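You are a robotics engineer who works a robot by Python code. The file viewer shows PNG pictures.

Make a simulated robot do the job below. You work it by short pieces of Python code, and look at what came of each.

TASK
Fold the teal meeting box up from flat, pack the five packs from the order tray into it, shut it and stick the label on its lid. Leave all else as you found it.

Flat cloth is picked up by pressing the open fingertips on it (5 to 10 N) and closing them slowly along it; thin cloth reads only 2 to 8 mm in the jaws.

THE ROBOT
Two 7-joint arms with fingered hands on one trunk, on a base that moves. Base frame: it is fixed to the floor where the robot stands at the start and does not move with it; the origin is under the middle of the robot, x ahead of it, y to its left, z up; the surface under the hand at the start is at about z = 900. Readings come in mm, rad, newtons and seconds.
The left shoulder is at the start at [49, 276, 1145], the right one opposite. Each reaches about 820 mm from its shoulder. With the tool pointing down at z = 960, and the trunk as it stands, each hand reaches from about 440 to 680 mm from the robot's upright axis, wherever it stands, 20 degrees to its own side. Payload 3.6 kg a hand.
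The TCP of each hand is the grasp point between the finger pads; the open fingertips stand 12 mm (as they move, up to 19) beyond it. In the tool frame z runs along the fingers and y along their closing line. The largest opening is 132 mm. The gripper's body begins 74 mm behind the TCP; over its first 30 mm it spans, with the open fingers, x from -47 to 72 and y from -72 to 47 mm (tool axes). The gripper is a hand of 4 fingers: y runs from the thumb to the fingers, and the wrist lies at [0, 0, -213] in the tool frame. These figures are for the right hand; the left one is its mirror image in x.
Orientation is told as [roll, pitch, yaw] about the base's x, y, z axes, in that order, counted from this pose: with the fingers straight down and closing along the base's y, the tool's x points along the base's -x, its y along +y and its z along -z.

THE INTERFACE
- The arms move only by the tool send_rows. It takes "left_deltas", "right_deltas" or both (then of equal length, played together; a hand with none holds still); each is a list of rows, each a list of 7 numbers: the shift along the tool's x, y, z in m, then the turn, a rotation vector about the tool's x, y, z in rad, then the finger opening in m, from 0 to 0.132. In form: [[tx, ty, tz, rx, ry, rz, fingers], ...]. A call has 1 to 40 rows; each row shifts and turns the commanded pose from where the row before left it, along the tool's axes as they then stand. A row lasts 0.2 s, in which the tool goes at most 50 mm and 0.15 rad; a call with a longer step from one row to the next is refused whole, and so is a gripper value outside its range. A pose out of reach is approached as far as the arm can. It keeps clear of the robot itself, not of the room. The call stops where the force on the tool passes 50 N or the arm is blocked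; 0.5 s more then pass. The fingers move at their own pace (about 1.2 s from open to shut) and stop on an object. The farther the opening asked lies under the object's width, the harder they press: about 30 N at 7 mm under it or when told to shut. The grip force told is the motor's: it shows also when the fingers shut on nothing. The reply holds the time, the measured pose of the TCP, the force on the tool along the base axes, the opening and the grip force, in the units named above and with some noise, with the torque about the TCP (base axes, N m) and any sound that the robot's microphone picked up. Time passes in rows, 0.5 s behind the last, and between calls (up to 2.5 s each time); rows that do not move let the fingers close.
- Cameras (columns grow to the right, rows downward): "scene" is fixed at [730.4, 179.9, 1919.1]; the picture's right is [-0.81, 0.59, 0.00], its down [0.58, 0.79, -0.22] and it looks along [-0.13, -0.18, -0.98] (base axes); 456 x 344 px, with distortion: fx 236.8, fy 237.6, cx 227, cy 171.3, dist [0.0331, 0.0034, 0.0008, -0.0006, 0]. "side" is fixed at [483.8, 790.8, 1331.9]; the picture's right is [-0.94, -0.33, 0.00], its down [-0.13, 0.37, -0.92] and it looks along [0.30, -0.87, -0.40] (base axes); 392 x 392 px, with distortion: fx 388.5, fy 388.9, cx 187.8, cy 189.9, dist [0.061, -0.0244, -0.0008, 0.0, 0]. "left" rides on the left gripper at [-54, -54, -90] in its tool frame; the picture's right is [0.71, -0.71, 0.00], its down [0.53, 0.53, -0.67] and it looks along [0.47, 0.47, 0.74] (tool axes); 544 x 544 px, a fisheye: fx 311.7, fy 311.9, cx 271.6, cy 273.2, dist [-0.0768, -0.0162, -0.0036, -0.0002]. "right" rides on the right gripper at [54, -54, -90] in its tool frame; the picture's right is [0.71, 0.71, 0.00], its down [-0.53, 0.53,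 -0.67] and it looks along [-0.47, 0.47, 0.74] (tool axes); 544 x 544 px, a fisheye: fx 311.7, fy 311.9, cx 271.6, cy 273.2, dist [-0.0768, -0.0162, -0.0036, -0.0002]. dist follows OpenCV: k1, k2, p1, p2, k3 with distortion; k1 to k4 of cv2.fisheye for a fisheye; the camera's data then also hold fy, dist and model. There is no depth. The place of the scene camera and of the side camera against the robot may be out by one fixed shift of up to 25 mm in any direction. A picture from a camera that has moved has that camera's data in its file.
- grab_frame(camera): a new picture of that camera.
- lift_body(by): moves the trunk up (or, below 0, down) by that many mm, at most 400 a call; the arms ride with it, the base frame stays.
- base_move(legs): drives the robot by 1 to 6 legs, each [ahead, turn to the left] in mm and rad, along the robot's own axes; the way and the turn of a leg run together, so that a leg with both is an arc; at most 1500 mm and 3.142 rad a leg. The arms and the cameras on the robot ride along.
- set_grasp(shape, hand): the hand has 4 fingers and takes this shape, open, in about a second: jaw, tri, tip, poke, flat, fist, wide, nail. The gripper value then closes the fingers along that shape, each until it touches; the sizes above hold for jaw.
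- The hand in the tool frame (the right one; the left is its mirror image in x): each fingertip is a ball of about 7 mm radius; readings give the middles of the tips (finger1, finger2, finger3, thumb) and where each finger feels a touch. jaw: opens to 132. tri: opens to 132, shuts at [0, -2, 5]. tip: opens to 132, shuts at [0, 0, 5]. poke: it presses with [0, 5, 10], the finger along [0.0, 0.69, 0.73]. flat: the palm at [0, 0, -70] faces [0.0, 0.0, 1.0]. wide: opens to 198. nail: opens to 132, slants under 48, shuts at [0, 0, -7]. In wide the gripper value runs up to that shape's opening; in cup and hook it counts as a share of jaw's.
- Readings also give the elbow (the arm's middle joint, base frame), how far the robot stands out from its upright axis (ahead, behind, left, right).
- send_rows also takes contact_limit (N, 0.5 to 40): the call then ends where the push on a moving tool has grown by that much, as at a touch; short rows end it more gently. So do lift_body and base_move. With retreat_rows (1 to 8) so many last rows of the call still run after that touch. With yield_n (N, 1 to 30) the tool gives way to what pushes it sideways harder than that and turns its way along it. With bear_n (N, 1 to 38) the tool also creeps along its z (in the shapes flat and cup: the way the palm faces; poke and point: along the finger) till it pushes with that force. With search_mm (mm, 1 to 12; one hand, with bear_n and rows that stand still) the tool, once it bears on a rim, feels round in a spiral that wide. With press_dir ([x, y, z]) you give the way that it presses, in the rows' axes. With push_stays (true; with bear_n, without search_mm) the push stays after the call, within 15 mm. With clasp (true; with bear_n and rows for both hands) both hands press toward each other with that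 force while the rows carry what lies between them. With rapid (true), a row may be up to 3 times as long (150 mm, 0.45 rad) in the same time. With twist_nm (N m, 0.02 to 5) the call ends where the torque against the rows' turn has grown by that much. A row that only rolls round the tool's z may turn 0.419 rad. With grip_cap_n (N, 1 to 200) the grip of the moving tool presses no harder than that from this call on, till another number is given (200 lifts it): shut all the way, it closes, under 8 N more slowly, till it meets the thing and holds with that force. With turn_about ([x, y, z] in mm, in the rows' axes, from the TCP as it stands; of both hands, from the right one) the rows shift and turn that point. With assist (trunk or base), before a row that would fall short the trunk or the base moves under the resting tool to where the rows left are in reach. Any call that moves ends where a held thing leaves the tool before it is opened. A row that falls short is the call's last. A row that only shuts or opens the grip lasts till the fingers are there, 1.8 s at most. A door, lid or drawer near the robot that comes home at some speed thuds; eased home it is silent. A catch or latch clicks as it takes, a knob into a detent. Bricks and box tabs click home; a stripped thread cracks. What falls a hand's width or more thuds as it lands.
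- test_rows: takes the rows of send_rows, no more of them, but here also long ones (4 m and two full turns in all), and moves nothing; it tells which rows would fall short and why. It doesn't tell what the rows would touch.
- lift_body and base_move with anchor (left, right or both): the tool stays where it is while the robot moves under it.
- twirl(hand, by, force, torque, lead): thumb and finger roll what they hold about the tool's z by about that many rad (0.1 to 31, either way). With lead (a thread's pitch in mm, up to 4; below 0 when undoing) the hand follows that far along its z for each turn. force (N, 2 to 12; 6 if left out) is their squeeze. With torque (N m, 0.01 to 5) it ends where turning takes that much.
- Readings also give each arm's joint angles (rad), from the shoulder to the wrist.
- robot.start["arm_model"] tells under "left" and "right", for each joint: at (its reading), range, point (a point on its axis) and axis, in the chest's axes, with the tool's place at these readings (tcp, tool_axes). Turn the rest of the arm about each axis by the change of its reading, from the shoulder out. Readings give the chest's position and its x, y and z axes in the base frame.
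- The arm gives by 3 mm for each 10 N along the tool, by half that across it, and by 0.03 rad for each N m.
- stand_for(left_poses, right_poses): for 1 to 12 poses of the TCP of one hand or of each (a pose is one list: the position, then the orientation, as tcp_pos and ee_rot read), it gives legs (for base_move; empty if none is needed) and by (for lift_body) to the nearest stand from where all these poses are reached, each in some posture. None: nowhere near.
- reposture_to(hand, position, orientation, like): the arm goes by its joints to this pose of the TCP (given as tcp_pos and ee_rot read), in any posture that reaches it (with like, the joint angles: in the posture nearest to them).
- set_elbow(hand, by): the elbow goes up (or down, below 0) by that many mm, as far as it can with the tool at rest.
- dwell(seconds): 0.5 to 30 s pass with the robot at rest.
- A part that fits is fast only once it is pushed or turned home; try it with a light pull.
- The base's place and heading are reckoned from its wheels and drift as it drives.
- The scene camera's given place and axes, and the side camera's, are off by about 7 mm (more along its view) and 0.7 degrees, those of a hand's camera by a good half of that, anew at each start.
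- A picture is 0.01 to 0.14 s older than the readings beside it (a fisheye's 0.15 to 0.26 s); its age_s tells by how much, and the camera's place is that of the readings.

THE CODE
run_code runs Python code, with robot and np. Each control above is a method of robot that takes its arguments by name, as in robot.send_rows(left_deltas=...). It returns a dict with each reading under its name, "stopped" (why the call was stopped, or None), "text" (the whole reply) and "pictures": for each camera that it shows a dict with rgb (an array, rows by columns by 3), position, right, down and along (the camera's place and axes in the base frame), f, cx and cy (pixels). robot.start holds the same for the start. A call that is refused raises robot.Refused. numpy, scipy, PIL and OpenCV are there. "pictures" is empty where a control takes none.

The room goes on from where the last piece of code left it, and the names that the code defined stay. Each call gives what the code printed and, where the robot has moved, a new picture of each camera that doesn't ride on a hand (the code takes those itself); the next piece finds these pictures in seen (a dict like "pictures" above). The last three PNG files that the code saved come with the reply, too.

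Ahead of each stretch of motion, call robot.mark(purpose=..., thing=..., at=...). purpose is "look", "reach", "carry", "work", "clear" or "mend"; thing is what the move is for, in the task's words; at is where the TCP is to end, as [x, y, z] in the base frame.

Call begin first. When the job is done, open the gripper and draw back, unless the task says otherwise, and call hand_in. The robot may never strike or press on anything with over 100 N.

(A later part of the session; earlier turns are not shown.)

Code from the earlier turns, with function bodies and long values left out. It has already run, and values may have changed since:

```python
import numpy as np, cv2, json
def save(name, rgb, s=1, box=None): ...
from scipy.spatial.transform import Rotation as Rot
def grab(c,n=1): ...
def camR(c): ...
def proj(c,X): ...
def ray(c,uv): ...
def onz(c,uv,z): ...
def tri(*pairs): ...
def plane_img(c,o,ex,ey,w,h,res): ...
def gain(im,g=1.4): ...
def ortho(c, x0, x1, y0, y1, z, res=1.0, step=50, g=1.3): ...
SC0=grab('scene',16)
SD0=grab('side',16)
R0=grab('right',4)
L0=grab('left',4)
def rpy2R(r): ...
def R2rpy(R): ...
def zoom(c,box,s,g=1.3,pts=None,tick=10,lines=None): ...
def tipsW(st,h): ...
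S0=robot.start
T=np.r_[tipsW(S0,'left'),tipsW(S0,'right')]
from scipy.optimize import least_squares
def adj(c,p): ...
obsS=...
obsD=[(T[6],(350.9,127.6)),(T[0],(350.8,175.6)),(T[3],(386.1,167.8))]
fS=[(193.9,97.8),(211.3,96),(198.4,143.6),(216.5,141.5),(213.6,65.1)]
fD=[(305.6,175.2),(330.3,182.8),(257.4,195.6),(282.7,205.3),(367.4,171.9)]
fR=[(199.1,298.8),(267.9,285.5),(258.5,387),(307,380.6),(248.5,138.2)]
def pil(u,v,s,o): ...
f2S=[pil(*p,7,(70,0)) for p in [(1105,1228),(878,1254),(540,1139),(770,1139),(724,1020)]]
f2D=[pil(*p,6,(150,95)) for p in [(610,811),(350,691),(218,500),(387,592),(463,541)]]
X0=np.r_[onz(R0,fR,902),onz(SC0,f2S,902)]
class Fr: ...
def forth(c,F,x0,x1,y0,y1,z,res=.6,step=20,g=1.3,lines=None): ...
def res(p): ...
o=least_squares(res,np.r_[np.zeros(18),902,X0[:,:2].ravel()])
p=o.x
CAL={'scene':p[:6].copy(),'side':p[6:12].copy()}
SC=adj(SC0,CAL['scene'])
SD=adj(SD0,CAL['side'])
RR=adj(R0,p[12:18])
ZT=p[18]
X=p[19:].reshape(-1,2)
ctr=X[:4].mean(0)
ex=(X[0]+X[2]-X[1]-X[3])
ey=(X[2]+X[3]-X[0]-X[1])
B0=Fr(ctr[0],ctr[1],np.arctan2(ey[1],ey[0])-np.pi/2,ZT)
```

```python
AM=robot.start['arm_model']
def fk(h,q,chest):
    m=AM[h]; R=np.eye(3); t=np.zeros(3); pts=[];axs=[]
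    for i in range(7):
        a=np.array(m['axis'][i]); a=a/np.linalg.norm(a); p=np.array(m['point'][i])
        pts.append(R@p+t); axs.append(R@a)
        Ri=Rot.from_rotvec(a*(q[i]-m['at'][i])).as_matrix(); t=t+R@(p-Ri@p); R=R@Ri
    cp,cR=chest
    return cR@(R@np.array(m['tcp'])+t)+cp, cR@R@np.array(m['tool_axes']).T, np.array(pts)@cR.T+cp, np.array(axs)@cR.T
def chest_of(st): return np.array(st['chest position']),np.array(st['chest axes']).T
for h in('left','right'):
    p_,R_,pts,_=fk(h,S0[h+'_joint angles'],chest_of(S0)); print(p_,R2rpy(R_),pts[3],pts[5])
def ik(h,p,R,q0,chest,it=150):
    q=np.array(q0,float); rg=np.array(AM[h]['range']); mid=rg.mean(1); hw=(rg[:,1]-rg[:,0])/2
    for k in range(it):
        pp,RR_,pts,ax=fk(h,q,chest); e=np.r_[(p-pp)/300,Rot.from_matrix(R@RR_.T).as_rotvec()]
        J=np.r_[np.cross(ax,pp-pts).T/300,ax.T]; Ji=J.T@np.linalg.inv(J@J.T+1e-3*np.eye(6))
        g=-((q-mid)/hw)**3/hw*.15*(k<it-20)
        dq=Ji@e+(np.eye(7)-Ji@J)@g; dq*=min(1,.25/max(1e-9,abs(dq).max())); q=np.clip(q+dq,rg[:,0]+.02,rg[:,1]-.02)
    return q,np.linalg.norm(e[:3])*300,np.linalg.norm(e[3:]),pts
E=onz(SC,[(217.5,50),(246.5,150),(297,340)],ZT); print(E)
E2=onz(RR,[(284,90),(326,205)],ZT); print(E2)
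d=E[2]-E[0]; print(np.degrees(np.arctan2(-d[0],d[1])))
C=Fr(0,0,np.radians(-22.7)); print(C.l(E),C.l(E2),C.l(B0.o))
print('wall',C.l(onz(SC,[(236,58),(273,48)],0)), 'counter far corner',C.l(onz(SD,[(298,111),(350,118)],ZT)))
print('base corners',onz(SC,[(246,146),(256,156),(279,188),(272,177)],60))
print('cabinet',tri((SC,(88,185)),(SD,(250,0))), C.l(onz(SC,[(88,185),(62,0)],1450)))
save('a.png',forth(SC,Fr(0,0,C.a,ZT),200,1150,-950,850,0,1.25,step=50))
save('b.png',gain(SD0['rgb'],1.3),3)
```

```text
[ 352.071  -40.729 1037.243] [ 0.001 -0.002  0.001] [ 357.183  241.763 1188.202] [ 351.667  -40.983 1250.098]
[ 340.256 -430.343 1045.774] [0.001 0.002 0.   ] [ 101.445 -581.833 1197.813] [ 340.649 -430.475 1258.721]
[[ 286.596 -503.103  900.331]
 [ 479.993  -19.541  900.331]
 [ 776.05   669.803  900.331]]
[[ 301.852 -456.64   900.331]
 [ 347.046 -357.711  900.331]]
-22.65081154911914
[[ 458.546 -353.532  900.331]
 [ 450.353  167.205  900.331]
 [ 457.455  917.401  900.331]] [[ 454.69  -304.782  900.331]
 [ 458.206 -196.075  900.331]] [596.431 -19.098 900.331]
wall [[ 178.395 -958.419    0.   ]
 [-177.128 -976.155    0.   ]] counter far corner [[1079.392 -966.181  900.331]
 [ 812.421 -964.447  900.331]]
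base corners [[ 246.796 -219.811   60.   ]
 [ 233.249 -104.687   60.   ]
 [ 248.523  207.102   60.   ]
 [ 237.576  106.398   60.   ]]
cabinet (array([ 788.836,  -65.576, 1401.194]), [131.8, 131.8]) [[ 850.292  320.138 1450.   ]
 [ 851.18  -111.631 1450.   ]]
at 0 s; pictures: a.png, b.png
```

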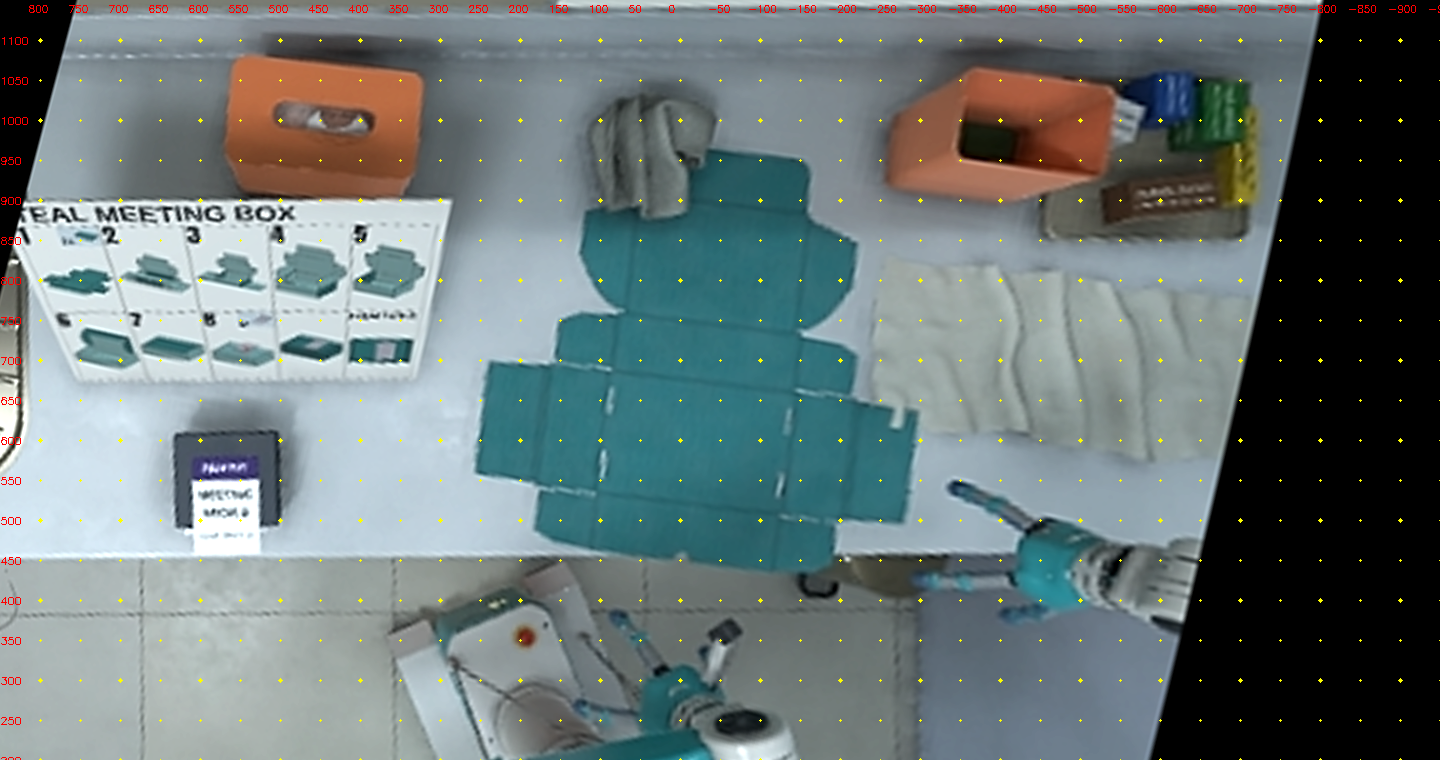

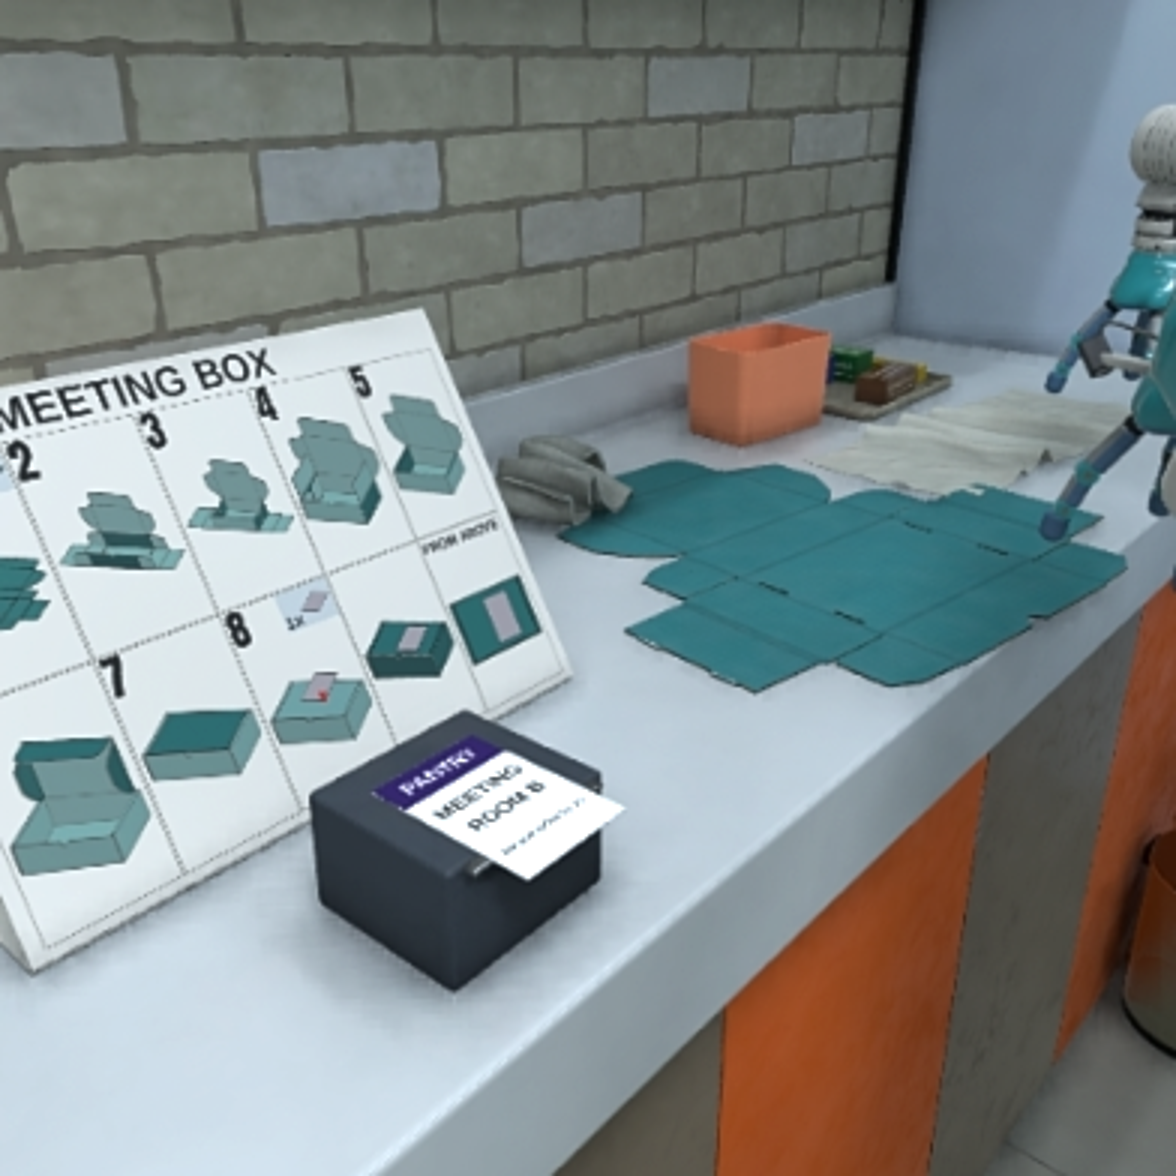

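```python
from scipy.interpolate import PchipInterpolator
from scipy.spatial.transform import RotationSpline, Slerp
ST=dict(S0); CMD={}
def sync(h=None):
    for k in ([h] if h else ['left','right']):
        g=CMD[k][2] if k in CMD else .132
        CMD[k]=(np.array(ST[k+'_tcp_pos'],float),rpy2R(ST[k+'_ee_rot']),g)
def upd(r):
    for k,v in r.items():
        if k!='pictures': ST[k]=v
    return r
sync()
def brief(r,F=None):
    F=F or C
    print('t',r.get('time_s'),'stopped:',r.get('stopped'))
    for h in('left','right'):
        p=np.array(ST[h+'_tcp_pos']); R=rpy2R(ST[h+'_ee_rot'])
        print(h,'pos',F.l(p).round(1),'err',(F.R.T@(p-CMD[h][0])).round(1),'rerr',(F.R.T@Rot.from_matrix(R@CMD[h][1].T).as_rotvec()).round(3),'F',(F.R.T@np.array(ST[h+'_contact_force'])).round(1),'w',ST[h+'_grip_width'],ST[h+'_grasp_force'],'q',np.round(ST[h+'_joint angles'],2),'elb',F.l(ST[h+'_elbow']).round(0))
    keys=[k+':' for k in S0.keys()]
    for l in r['text'].split('\n'):
        if not any(l.startswith(k) for k in keys): print('  >',l)
robot.mark(purpose='reach',thing='teal meeting box',at=[540,-220,1040])
r=upd(robot.base_move(legs=[[70,-0.396]])); sync(); brief(r)
r=upd(robot.lift_body(by=120,anchor='both')); sync(); brief(r)
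r=upd(robot.set_grasp(shape='poke',hand='right')); brief(r); print(r['text'])
c=grab('right'); save('a.png',gain(c['rgb'],1.3),2)
c=grab('side',3); save('b.png',gain(c['rgb'],1.3),3)
c=grab('scene',3); save('c.png',gain(c['rgb'],1.3),3)
```

```text
t 1.9 stopped: None
left pos [ 420.7  -13.4 1037.3] err [0. 0. 0.] rerr [0. 0. 0.] F [0.1 0.5 0.8] w 131.9 0.0 q [ 1.72  0.33 -1.06  1.65 -1.43  1.78  0.12] elb [ 423.  269. 1188.]
right pos [ 408.4 -401.9 1043.7] err [0. 0. 0.] rerr [0. 0. 0.] F [-0.  -0.2  0.3] w 132.2 0.1 q [ 0.76  1.73 -0.38  2.06  1.9  -1.75 -0.91] elb [ 171. -552. 1197.]
t 4.2 stopped: None
left pos [ 420.6  -12.1 1033.2] err [0. 0. 0.] rerr [0. 0. 0.] F [ 0.7 -0.2 -0.1] w 131.9 0.0 q [ 1.52  0.29 -1.25  1.68 -1.63  1.6   0.11] elb [ 423.  278. 1241.]
right pos [ 408.1 -401.4 1043.6] err [0. 0. 0.] rerr [0. 0. 0.] F [-0.1 -0.   0.1] w 132.2 0.1 q [ 0.53  1.64 -0.52  2.13  1.64 -1.51 -0.9 ] elb [ 165. -559. 1272.]
t 5.8 stopped: None
left pos [ 420.4  -11.8 1034.7] err [-0.2  0.4  1.5] rerr [ 0.    -0.     0.002] F [ 0.1 -0.9  0.4] w 131.9 0.0 q [ 1.52  0.29 -1.25  1.68 -1.63  1.6   0.11] elb [ 424.  278. 1240.]
right pos [ 408.5 -402.  1044.5] err [ 0.4 -0.6  0.9] rerr [0. 0. 0.] F [ 0.   0.  -1.8] w 0.2 0.1 q [ 0.53  1.64 -0.52  2.13  1.65 -1.51 -0.9 ] elb [ 163. -561. 1274.]
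time_s: 5.8
left_tcp_pos: [383.3, -173.1, 1034.7]
left_ee_rot: [0.0, 0.002, -0.396]
left_contact_force: [-0.3, -0.9, 0.4]
left_wrist_torque: [0.04, 0.01, 0.02]
left_grip_width: 131.9
left_grasp_force: 0.0
left_shape: jaw
left_fingertips: [[-72.6, 0.1, 5.4], [0.1, 72.8, 4.9], [73.5, 0.1, 5.0], [0.4, -72.8, 5.5]]
left_joint angles: [1.517, 0.29, -1.246, 1.684, -1.628, 1.602, 0.106]
left_elbow: [498.1, 93.2, 1239.9]
right_tcp_pos: [221.7, -528.5, 1044.5]
right_ee_rot: [0.0, 0.001, -0.396]
right_contact_force: [0.0, 0.0, -1.8]
right_wrist_torque: [0.0, -0.01, 0.02]
right_grip_width: 0.2
right_grasp_force: 0.1
right_shape: poke
right_fingertips: [[16.7, -0.5, -23.6], [0.2, 17.8, -24.3], [-16.8, -0.1, -24.1], [0.6, 3.1, 5.8]]
right_joint angles: [0.534, 1.637, -0.518, 2.129, 1.646, -1.506, -0.895]
right_elbow: [-65.9, -580.0, 1273.5]
trunk travel left (down, up): [-520.0, 156.0]
robot x, y, heading: [76.0, -1.0, -0.395]
stands out: [433.0, 261.0, 344.0, 656.0]
chest position: [75.5, -0.5, 1240.5]
chest axes: [[0.9222, -0.3866, -0.0082], [0.3866, 0.9222, 0.0001], [0.0075, -0.0032, 1.0]]
at 6 s; pictures: scene, side, a.png, b.png, c.png
```

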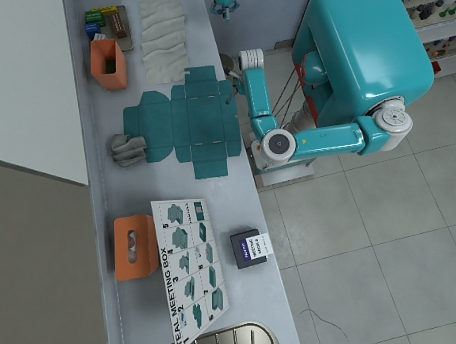

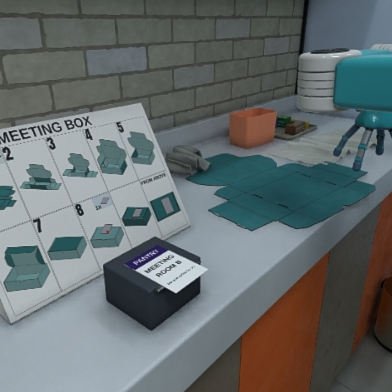

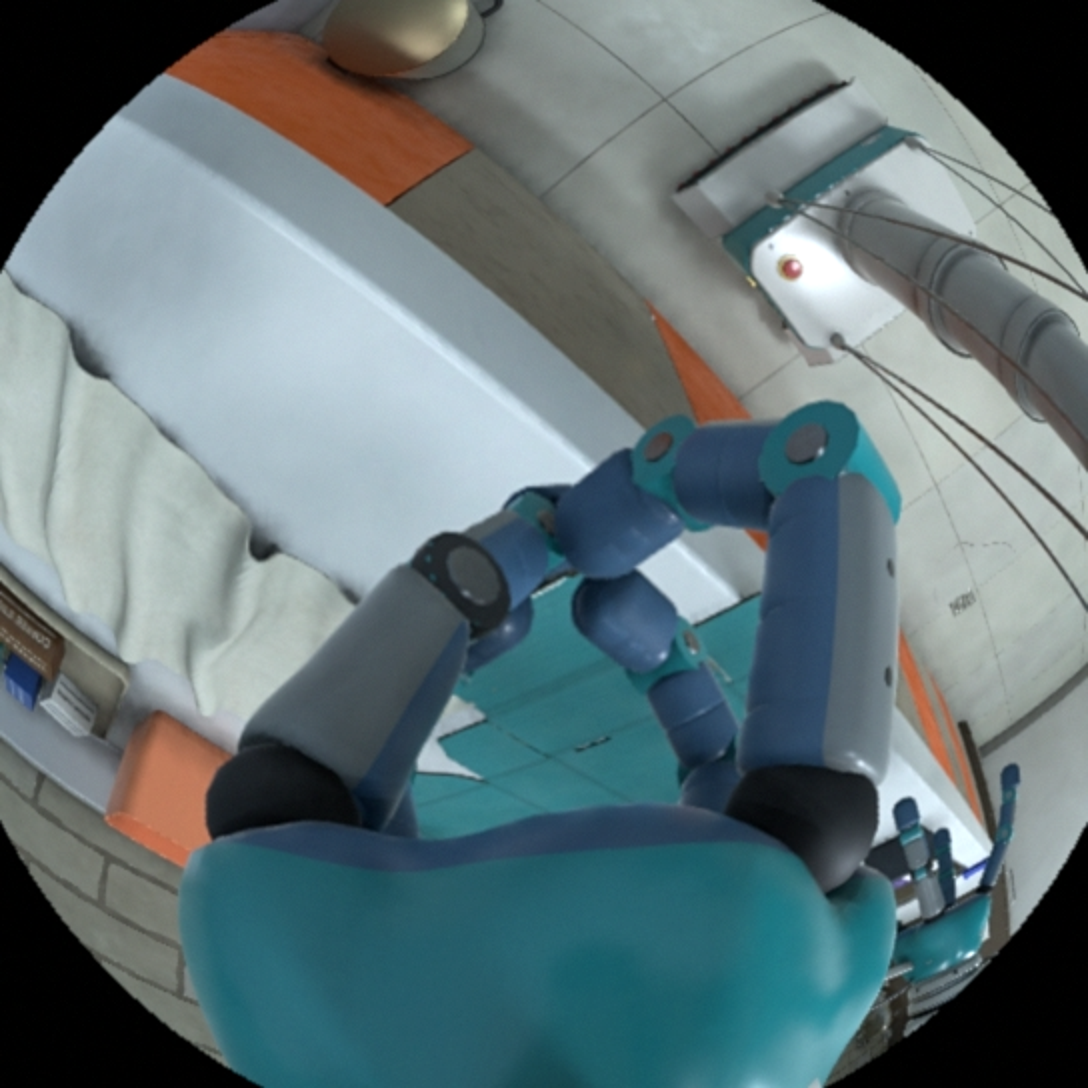

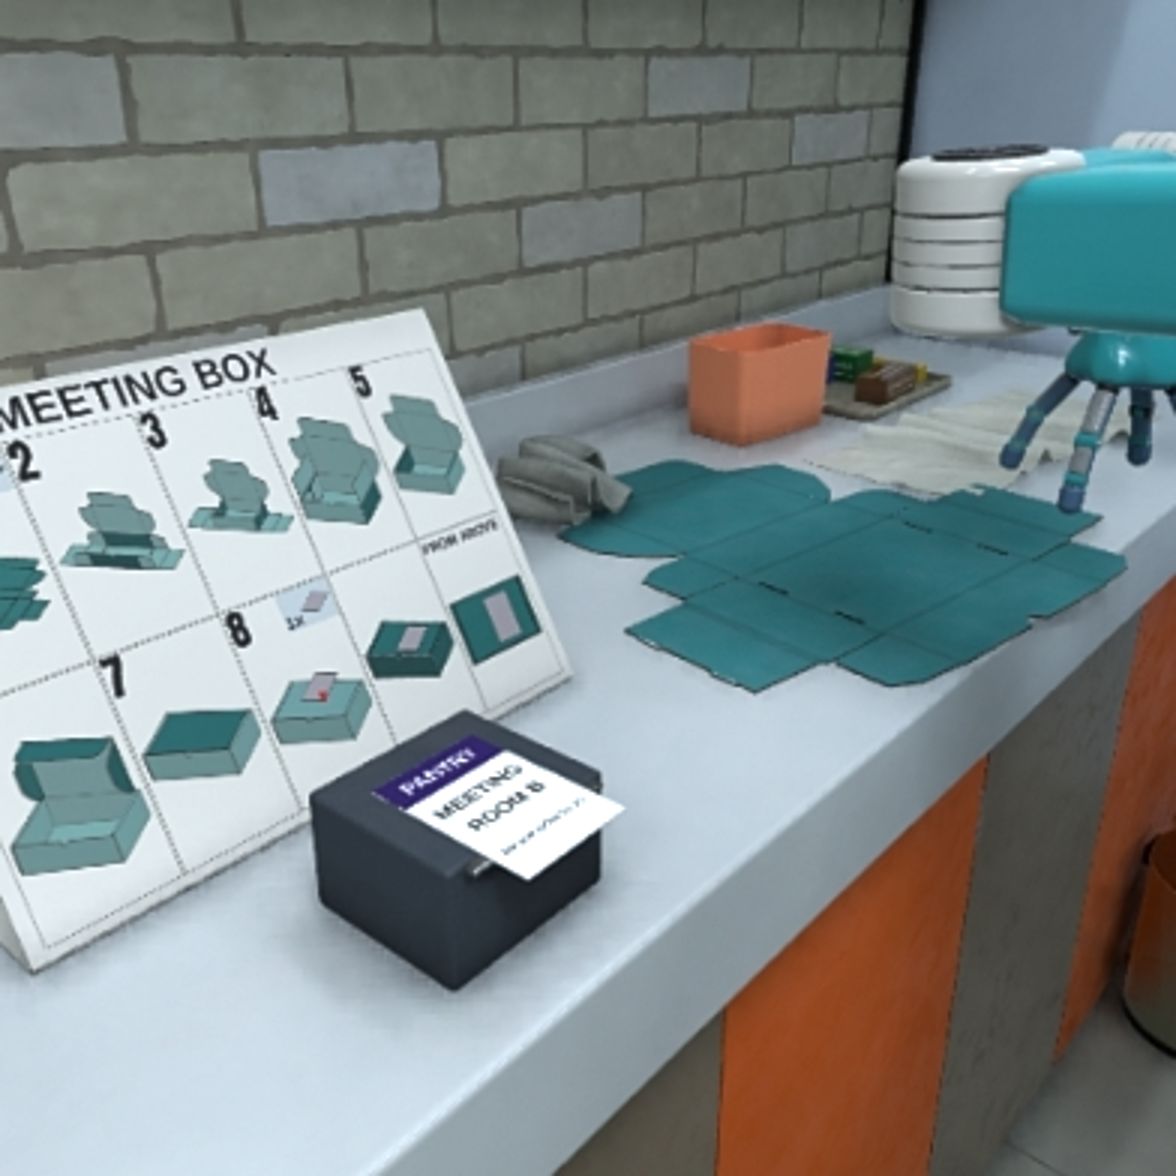

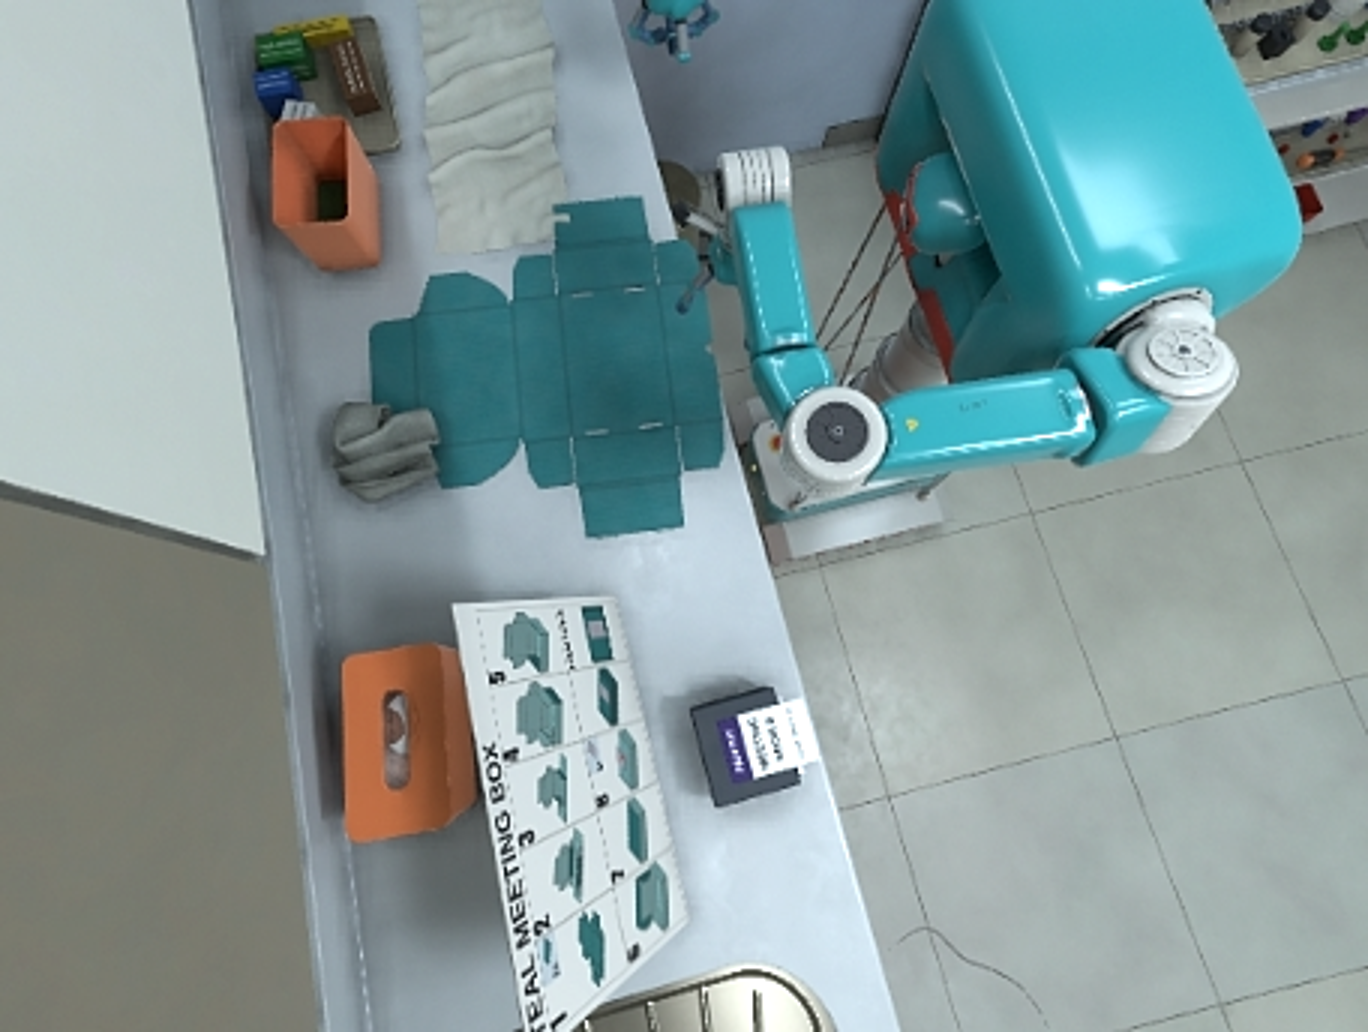

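```python
def Rz(d): return Rot.from_euler('z',d,degrees=True).as_matrix()
def Ry(d): return Rot.from_euler('y',d,degrees=True).as_matrix()
def Rx(d): return Rot.from_euler('x',d,degrees=True).as_matrix()
RD=np.diag([-1.,1,-1])
def ori(az,tilt,yaw):
    # hand first yawed by yaw (pointing down), then tipped by tilt so that the fingers point toward azimuth az
    return Rz(az)@Ry(-tilt)@Rz(-az)@Rz(yaw)@RD
def W(F,p,R,g,off=(0,0,0)):
    R=F.R@R; return (F.w(p)-R@np.array(off,float),R,g)
def ang(A,B): return np.linalg.norm(Rot.from_matrix(A.T@B).as_rotvec())
def path(start,wps,v=35,w=.12,n=None,ease=True):
    P=[start]+list(wps)
    d=np.array([max(np.linalg.norm(P[i+1][0]-P[i][0])/v,ang(P[i][1],P[i+1][1])/w,abs(P[i+1][2]-P[i][2])/.025,1e-3) for i in range(len(P)-1)])
    s=np.r_[0,np.cumsum(d)]
    fp=PchipInterpolator(s,np.array([np.r_[p[0],p[2]] for p in P]))
    q=np.array([Rot.from_matrix(p[1]).as_quat() for p in P])
    for i in range(1,len(q)):
        if q[i]@q[i-1]<0: q[i]*=-1
    fq=PchipInterpolator(s,q)
    ss=np.linspace(0,s[-1],600); X=fp(ss); Q=Rot.from_quat(fq(ss))
    dl=np.maximum.reduce([np.linalg.norm(np.diff(X[:,:3],axis=0),axis=1)/v,(Q[:-1].inv()*Q[1:]).magnitude()/w,abs(np.diff(X[:,3]))/.025,np.full(599,1e-7)]); L=np.r_[0,np.cumsum(dl)]
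    N=n or max(1,int(np.ceil(L[-1]+(1.2 if ease and L[-1]>1.5 else 0))))
    wt=np.ones(N)
    if ease and N>=3: wt[0]=.5; wt[-1]=.35
    if ease and N>=10 and n: wt[1]=.8; wt[-2]=.7
    u=np.interp(np.cumsum(wt)/wt.sum()*L[-1],L,ss)
    return [(x[:3],R,float(x[3])) for x,R in zip(fp(u),Rot.from_quat(fq(u)).as_matrix())]
def rows_of(start,poses):
    out=[];p0,R0_,_=start
    for p,R,g in poses:
        out.append([float(x) for x in np.r_[R0_.T@(p-p0)/1000,Rot.from_matrix(R0_.T@R).as_rotvec(),max(g,0)]]); p0,R0_=p,R
    return out
def pad(a,n): return a+[a[-1]]*(n-len(a))
def test(left=None,right=None,start=None):
    kw={}; n=max(len(x) for x in(left,right) if x)
    for h,x in(('left',left),('right',right)):
        if x:
            x=pad(x,n); k=int(np.ceil(n/40)); x=x[::-1][::k][::-1]; kw[h+'_deltas']=rows_of(CMD[h],x)
    r=robot.test_rows(**kw); print('TEST',n,r['text']); return r
def play(left=None,right=None,quiet=False,**kw):
    n=max(len(x) for x in(left,right) if x); H={h:pad(x,n) for h,x in(('left',left),('right',right)) if x}
    k=int(np.ceil(n/40)); m=int(np.ceil(n/k))
    for i in range(0,n,m):
        r=upd(robot.send_rows(**{h+'_deltas':rows_of(CMD[h],x[i:i+m]) for h,x in H.items()},**kw))
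        for h,x in H.items(): CMD[h]=x[i:i+m][-1]
        if r['stopped']: break
    if not quiet: brief(r)
    if r['stopped']:
        for h in H: sync(h)
    return r
def cam(n,k=3):
    c=grab(n,k)
    return adj(c,CAL[n]) if n in CAL else c
# blank model
DX,DY,HF,HB=76,118,72,74
def hinge(p,ax,a):
    M=np.eye(4); R=Rot.from_rotvec(np.radians(a)*np.array(ax,float)).as_matrix(); M[:3,:3]=R; M[:3,3]=np.array(p)-R@np.array(p,float); return M
def panels(A={}):
    g=lambda k:A.get(k,0); o={}
    T0=hinge([A.get('edge',-44),0,-2],[0,-1,0],g('tilt'))
    def add(n,M,P): P=np.array(P,float); o[n]=(np.c_[P,np.zeros(len(P)),np.ones(len(P))]@M.T)[:,:3]; 
    add('floor',T0,[(-DX,-DY),(DX,-DY),(DX,DY),(-DX,DY)])
    Tf=T0@hinge([-DX,0,0],[0,1,0],g('front')); Tb=T0@hinge([DX,0,0],[0,-1,0],g('back')); Tl=Tb@hinge([150,0,0],[0,-1,0],g('lid'))
    add('front',Tf,[(-148,-116),(-DX,-116),(-DX,116),(-148,116)]); add('back',Tb,[(DX,-116),(150,-116),(150,116),(DX,116)])
    add('lid',Tl,[(150,-108),(301,-108),(301,108),(150,108)])
    add('tuck',Tl@hinge([301,0,0],[0,-1,0],g('tuck')),[(301,-104),(355,-102),(368,-88),(368,88),(355,102),(301,104)])
    for s,k in((1,'L'),(-1,'R')):
        m=lambda P:[(x,s*y) for x,y in P]
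        add('ef'+k,Tf@hinge([0,s*116,0],[s,0,0],g('ef'+k)),m([(-79,116),(-79,187),(-130,187),(-142,165),(-146,116)]))
        add('eb'+k,Tb@hinge([0,s*116,0],[s,0,0],g('eb'+k)),m([(79,116),(79,187),(132,187),(144,165),(148,116)]))
        To=T0@hinge([0,s*DY,0],[s,0,0],g('out'+k)); Ts=To@hinge([0,s*191,0],[s,0,0],g('in'+k)/2); Ti=Ts@hinge([0,s*198,0],[s,0,0],g('in'+k)/2)
        add('out'+k,To,m([(-DX,DY),(DX,DY),(DX,191),(-DX,191)])); add('in'+k,Ti,m([(-73,198),(73,198),(70,268),(-70,268)]))
        add('w'+k,Tl@hinge([0,s*108,0],[s,0,0],g('w'+k)),m([(155,108),(163,126),(185,150),(218,171),(273,171),(291,108)]))
    return o
def outl(F,A={},only=None): return [F.w(np.r_[P,P[:1]]) for k,P in panels(A).items() if not only or k in only]
hv=W(B0,[-18,0,70],ori(0,0,135),.122)
mid=W(C,[500,-15,1005],ori(0,0,68),.127)
pl=path(CMD['left'],[mid,hv],v=35,w=.14)
t=test(left=pl)
```

```text
TEST 18 every row is in reach
left fingertips at the last pose, as now bent (base frame): [[507.0, -168.0, 969.0], [456.0, -258.0, 969.0], [545.0, -309.0, 969.0], [596.0, -219.0, 969.0]]
at 6 s; pictures: scene, side
```

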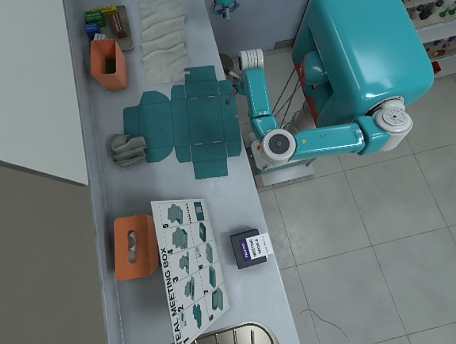

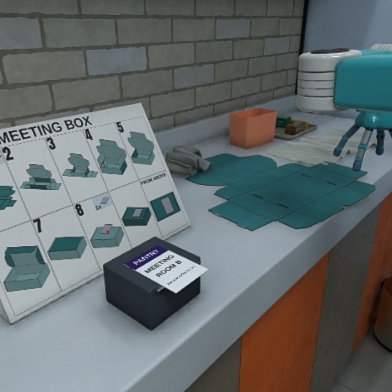

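```python
hv=W(B0,[-18,0,45],ori(0,0,135),.122)
pl=path(CMD['left'],[mid,hv],v=35,w=.14)
robot.mark(purpose='reach',thing='teal meeting box',at=list(map(float,hv[0])))
play(left=pl); print(ST['left_fingertips'],ST['chest position'])
c=cam('left'); L1=c
save('a.png',zoom(c,(0,0,544,544),2.2,lines=outl(B0),pts=tipsW(ST,'left'),tick=50))
save('b.png',forth(c,B0,-180,200,-300,200,0,.4,lines=list(outl(Fr(0,0,0)))))
c=cam('side'); save('c.png',zoom(c,(160,90,392,250),5,lines=outl(B0),pts=tipsW(ST,'left')))
```

```text
t 10.4 stopped: None
left pos [577.  -16.7 948.6] err [-1.5  0.2  3.3] rerr [-0.004 -0.004 -0.005] F [0.1 0.2 0. ] w 122.8 0.0 q [ 1.45  0.05 -1.27  0.81 -1.74  1.46  1.69] elb [ 404.  214. 1197.]
right pos [ 408.6 -402.  1044.6] err [ 0.5 -0.6  1. ] rerr [0. 0. 0.] F [0.2 0.4 1. ] w 0.2 0.0 q [ 0.53  1.64 -0.52  2.13  1.65 -1.51 -0.9 ] elb [ 163. -561. 1274.]
  > left joints allow a turn about the tool's z of: [4.538, -1.396]
[[-67.7, -0.2, 4.6], [0.1, 67.9, 5.9], [68.1, 0.7, 5.1], [0.5, -67.2, 4.9]] [75.6, -0.5, 1240.5]
at 10 s; pictures: scene, side, a.png, b.png, c.png
```

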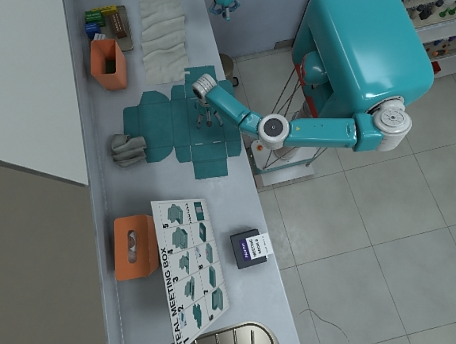

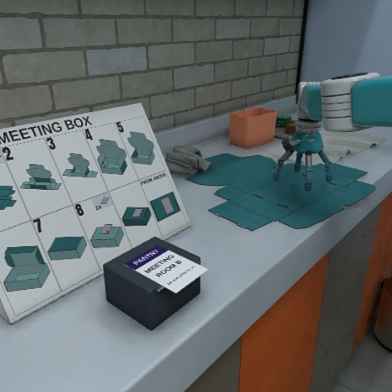

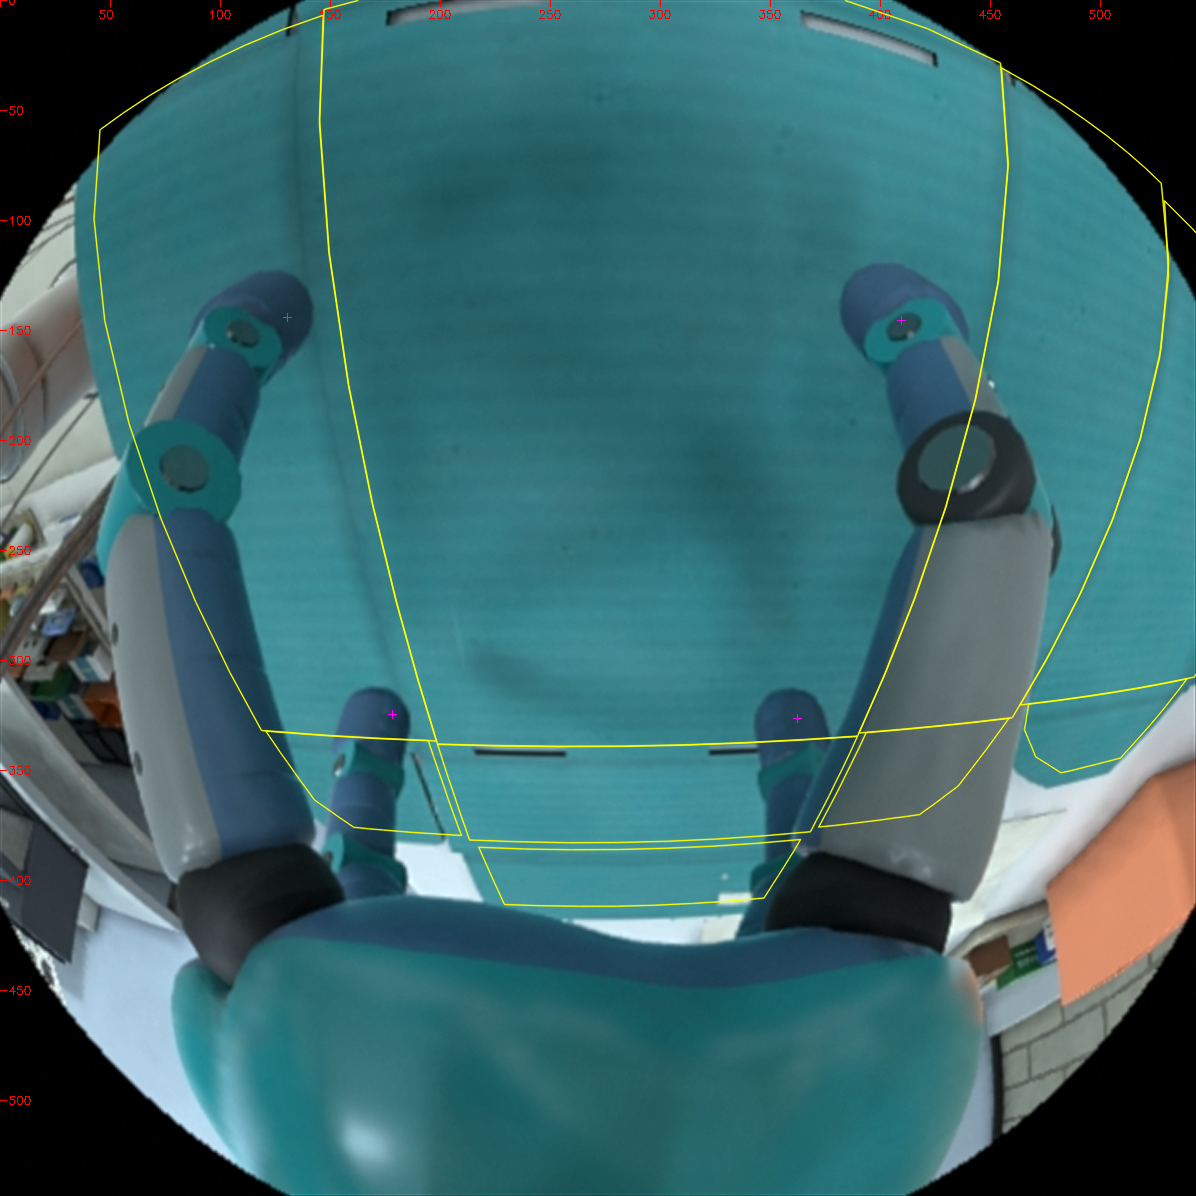

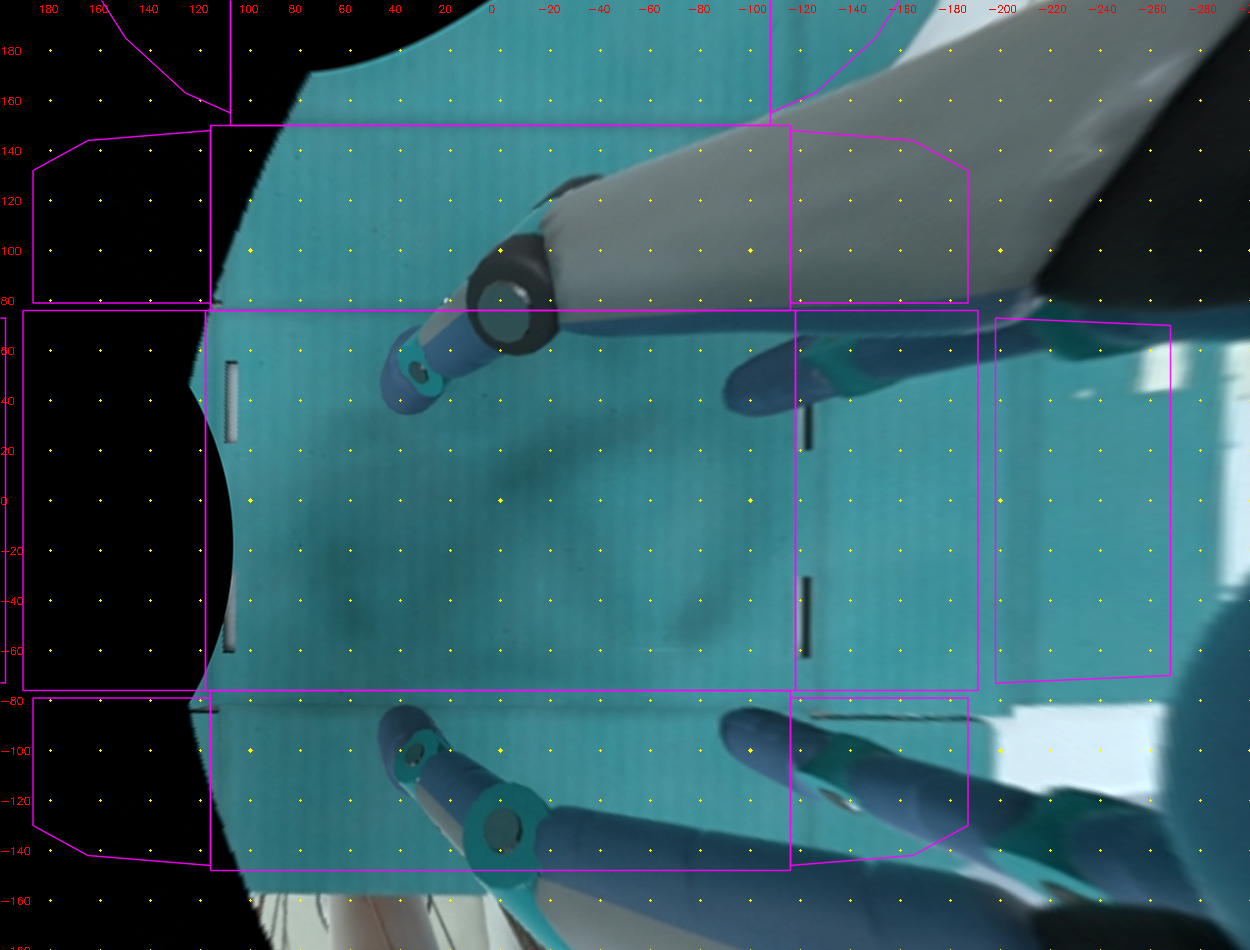

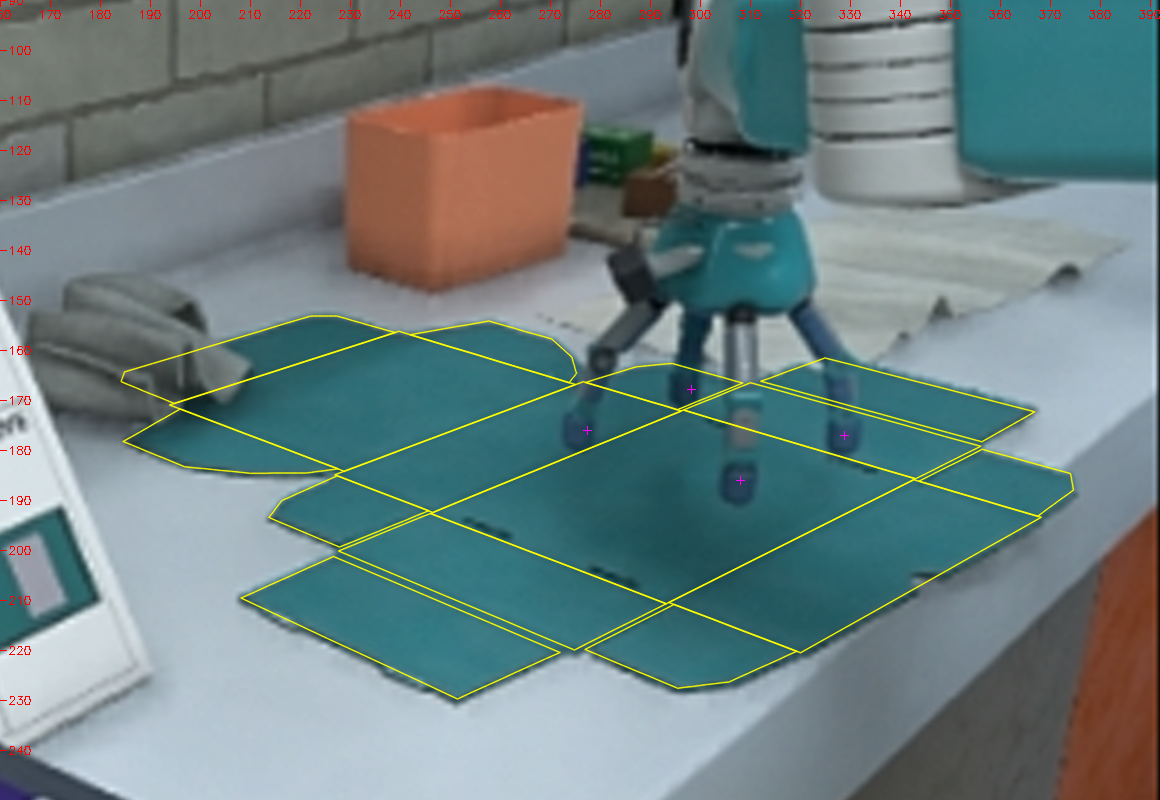

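```python
sync('left')
tg=W(B0,[-19,-3,8],ori(0,0,135),.122)
robot.mark(purpose='reach',thing='teal meeting box',at=list(map(float,tg[0])))
r=play(left=path(CMD['left'],[tg],v=5),contact_limit=5)
print(tipsW(ST,'left'))
if r['stopped']:
    p0,R0_,g=CMD['left']; HOLD0=p0.copy()
    tg=(p0+C.R@[-35,3,0],Rz(2.5)@R0_,g)
    robot.mark(purpose='work',thing='teal meeting box',at=list(map(float,tg[0])))
    r=play(left=path(CMD['left'],[tg],v=8),bear_n=9,push_stays=True); print(tipsW(ST,'left'))
c=cam('side'); save('c.png',zoom(c,(160,90,392,250),5,lines=outl(B0),pts=tipsW(ST,'left')))
c=cam('scene'); save('b.png',forth(c,Fr(0,0,C.a,ZT),330,1100,-400,400,0,.8,step=50))
```

```text
t 12.9 stopped: stopped in row 10 (left hand): the force on the tool changed by as much as was asked; the commanded pose now lies on the row's line, as far along as the tool got
left pos [576.6 -18.7 914.3] err [-0.6  1.1  6. ] rerr [ 0.003 -0.004  0.002] F [-0.1  0.4  2.8] w 122.3 0.0 q [ 1.41 -0.02 -1.3   0.7  -1.76  1.4   1.65] elb [ 395.  197. 1184.]
right pos [ 408.3 -402.  1044.2] err [ 0.2 -0.6  0.6] rerr [0. 0. 0.] F [-0.1 -1.2  0.5] w 0.2 0.0 q [ 0.53  1.64 -0.52  2.13  1.64 -1.51 -0.9 ] elb [ 165. -560. 1273.]
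  > left_touch: [[-68.5, 0.9, 11.1], [0.0, 70.7, 10.5], [67.6, 0.2, 10.3], [-0.3, -66.8, 11.5]]
  > left joints allow a turn about the tool's z of: [4.538, -1.396]
  > stopped in row 10 (left hand): the force on the tool changed by as much as was asked; the commanded pose now lies on the row's line, as far along as the tool got
[[ 506.779 -174.515  909.701]
 [ 459.338 -258.078  908.061]
 [ 542.294 -305.592  909.197]
 [ 590.036 -221.218  909.24 ]]
t 14.6 stopped: None
left pos [543.4 -16.1 914.4] err [ 1.8 -0.4  0.1] rerr [-0.005  0.01   0.003] F [ 5.4  0.4 11.3] w 122.9 0.1 q [ 1.37  0.08 -1.32  0.98 -1.78  1.42  1.86] elb [ 403.  231. 1178.]
right pos [ 408.5 -402.  1044.2] err [ 0.4 -0.6  0.6] rerr [0. 0. 0.] F [ 0.2 -0.   0.4] w 0.2 0.0 q [ 0.53  1.64 -0.52  2.13  1.64 -1.51 -0.9 ] elb [ 165. -560. 1273.]
  > left_still pressing with: 9
  > left_touch: [[-71.7, -1.2, 10.7], [0.0, 70.7, 10.9], [70.8, -1.0, 11.7], [0.0, -71.0, 10.5]]
  > left joints allow a turn about the tool's z of: [4.887, -1.222]
[[ 473.814 -160.735  908.503]
 [ 430.381 -245.901  908.909]
 [ 515.707 -289.495  909.1  ]
 [ 559.429 -202.971  908.594]]
at 15 s; pictures: scene, side, c.png, b.png
```

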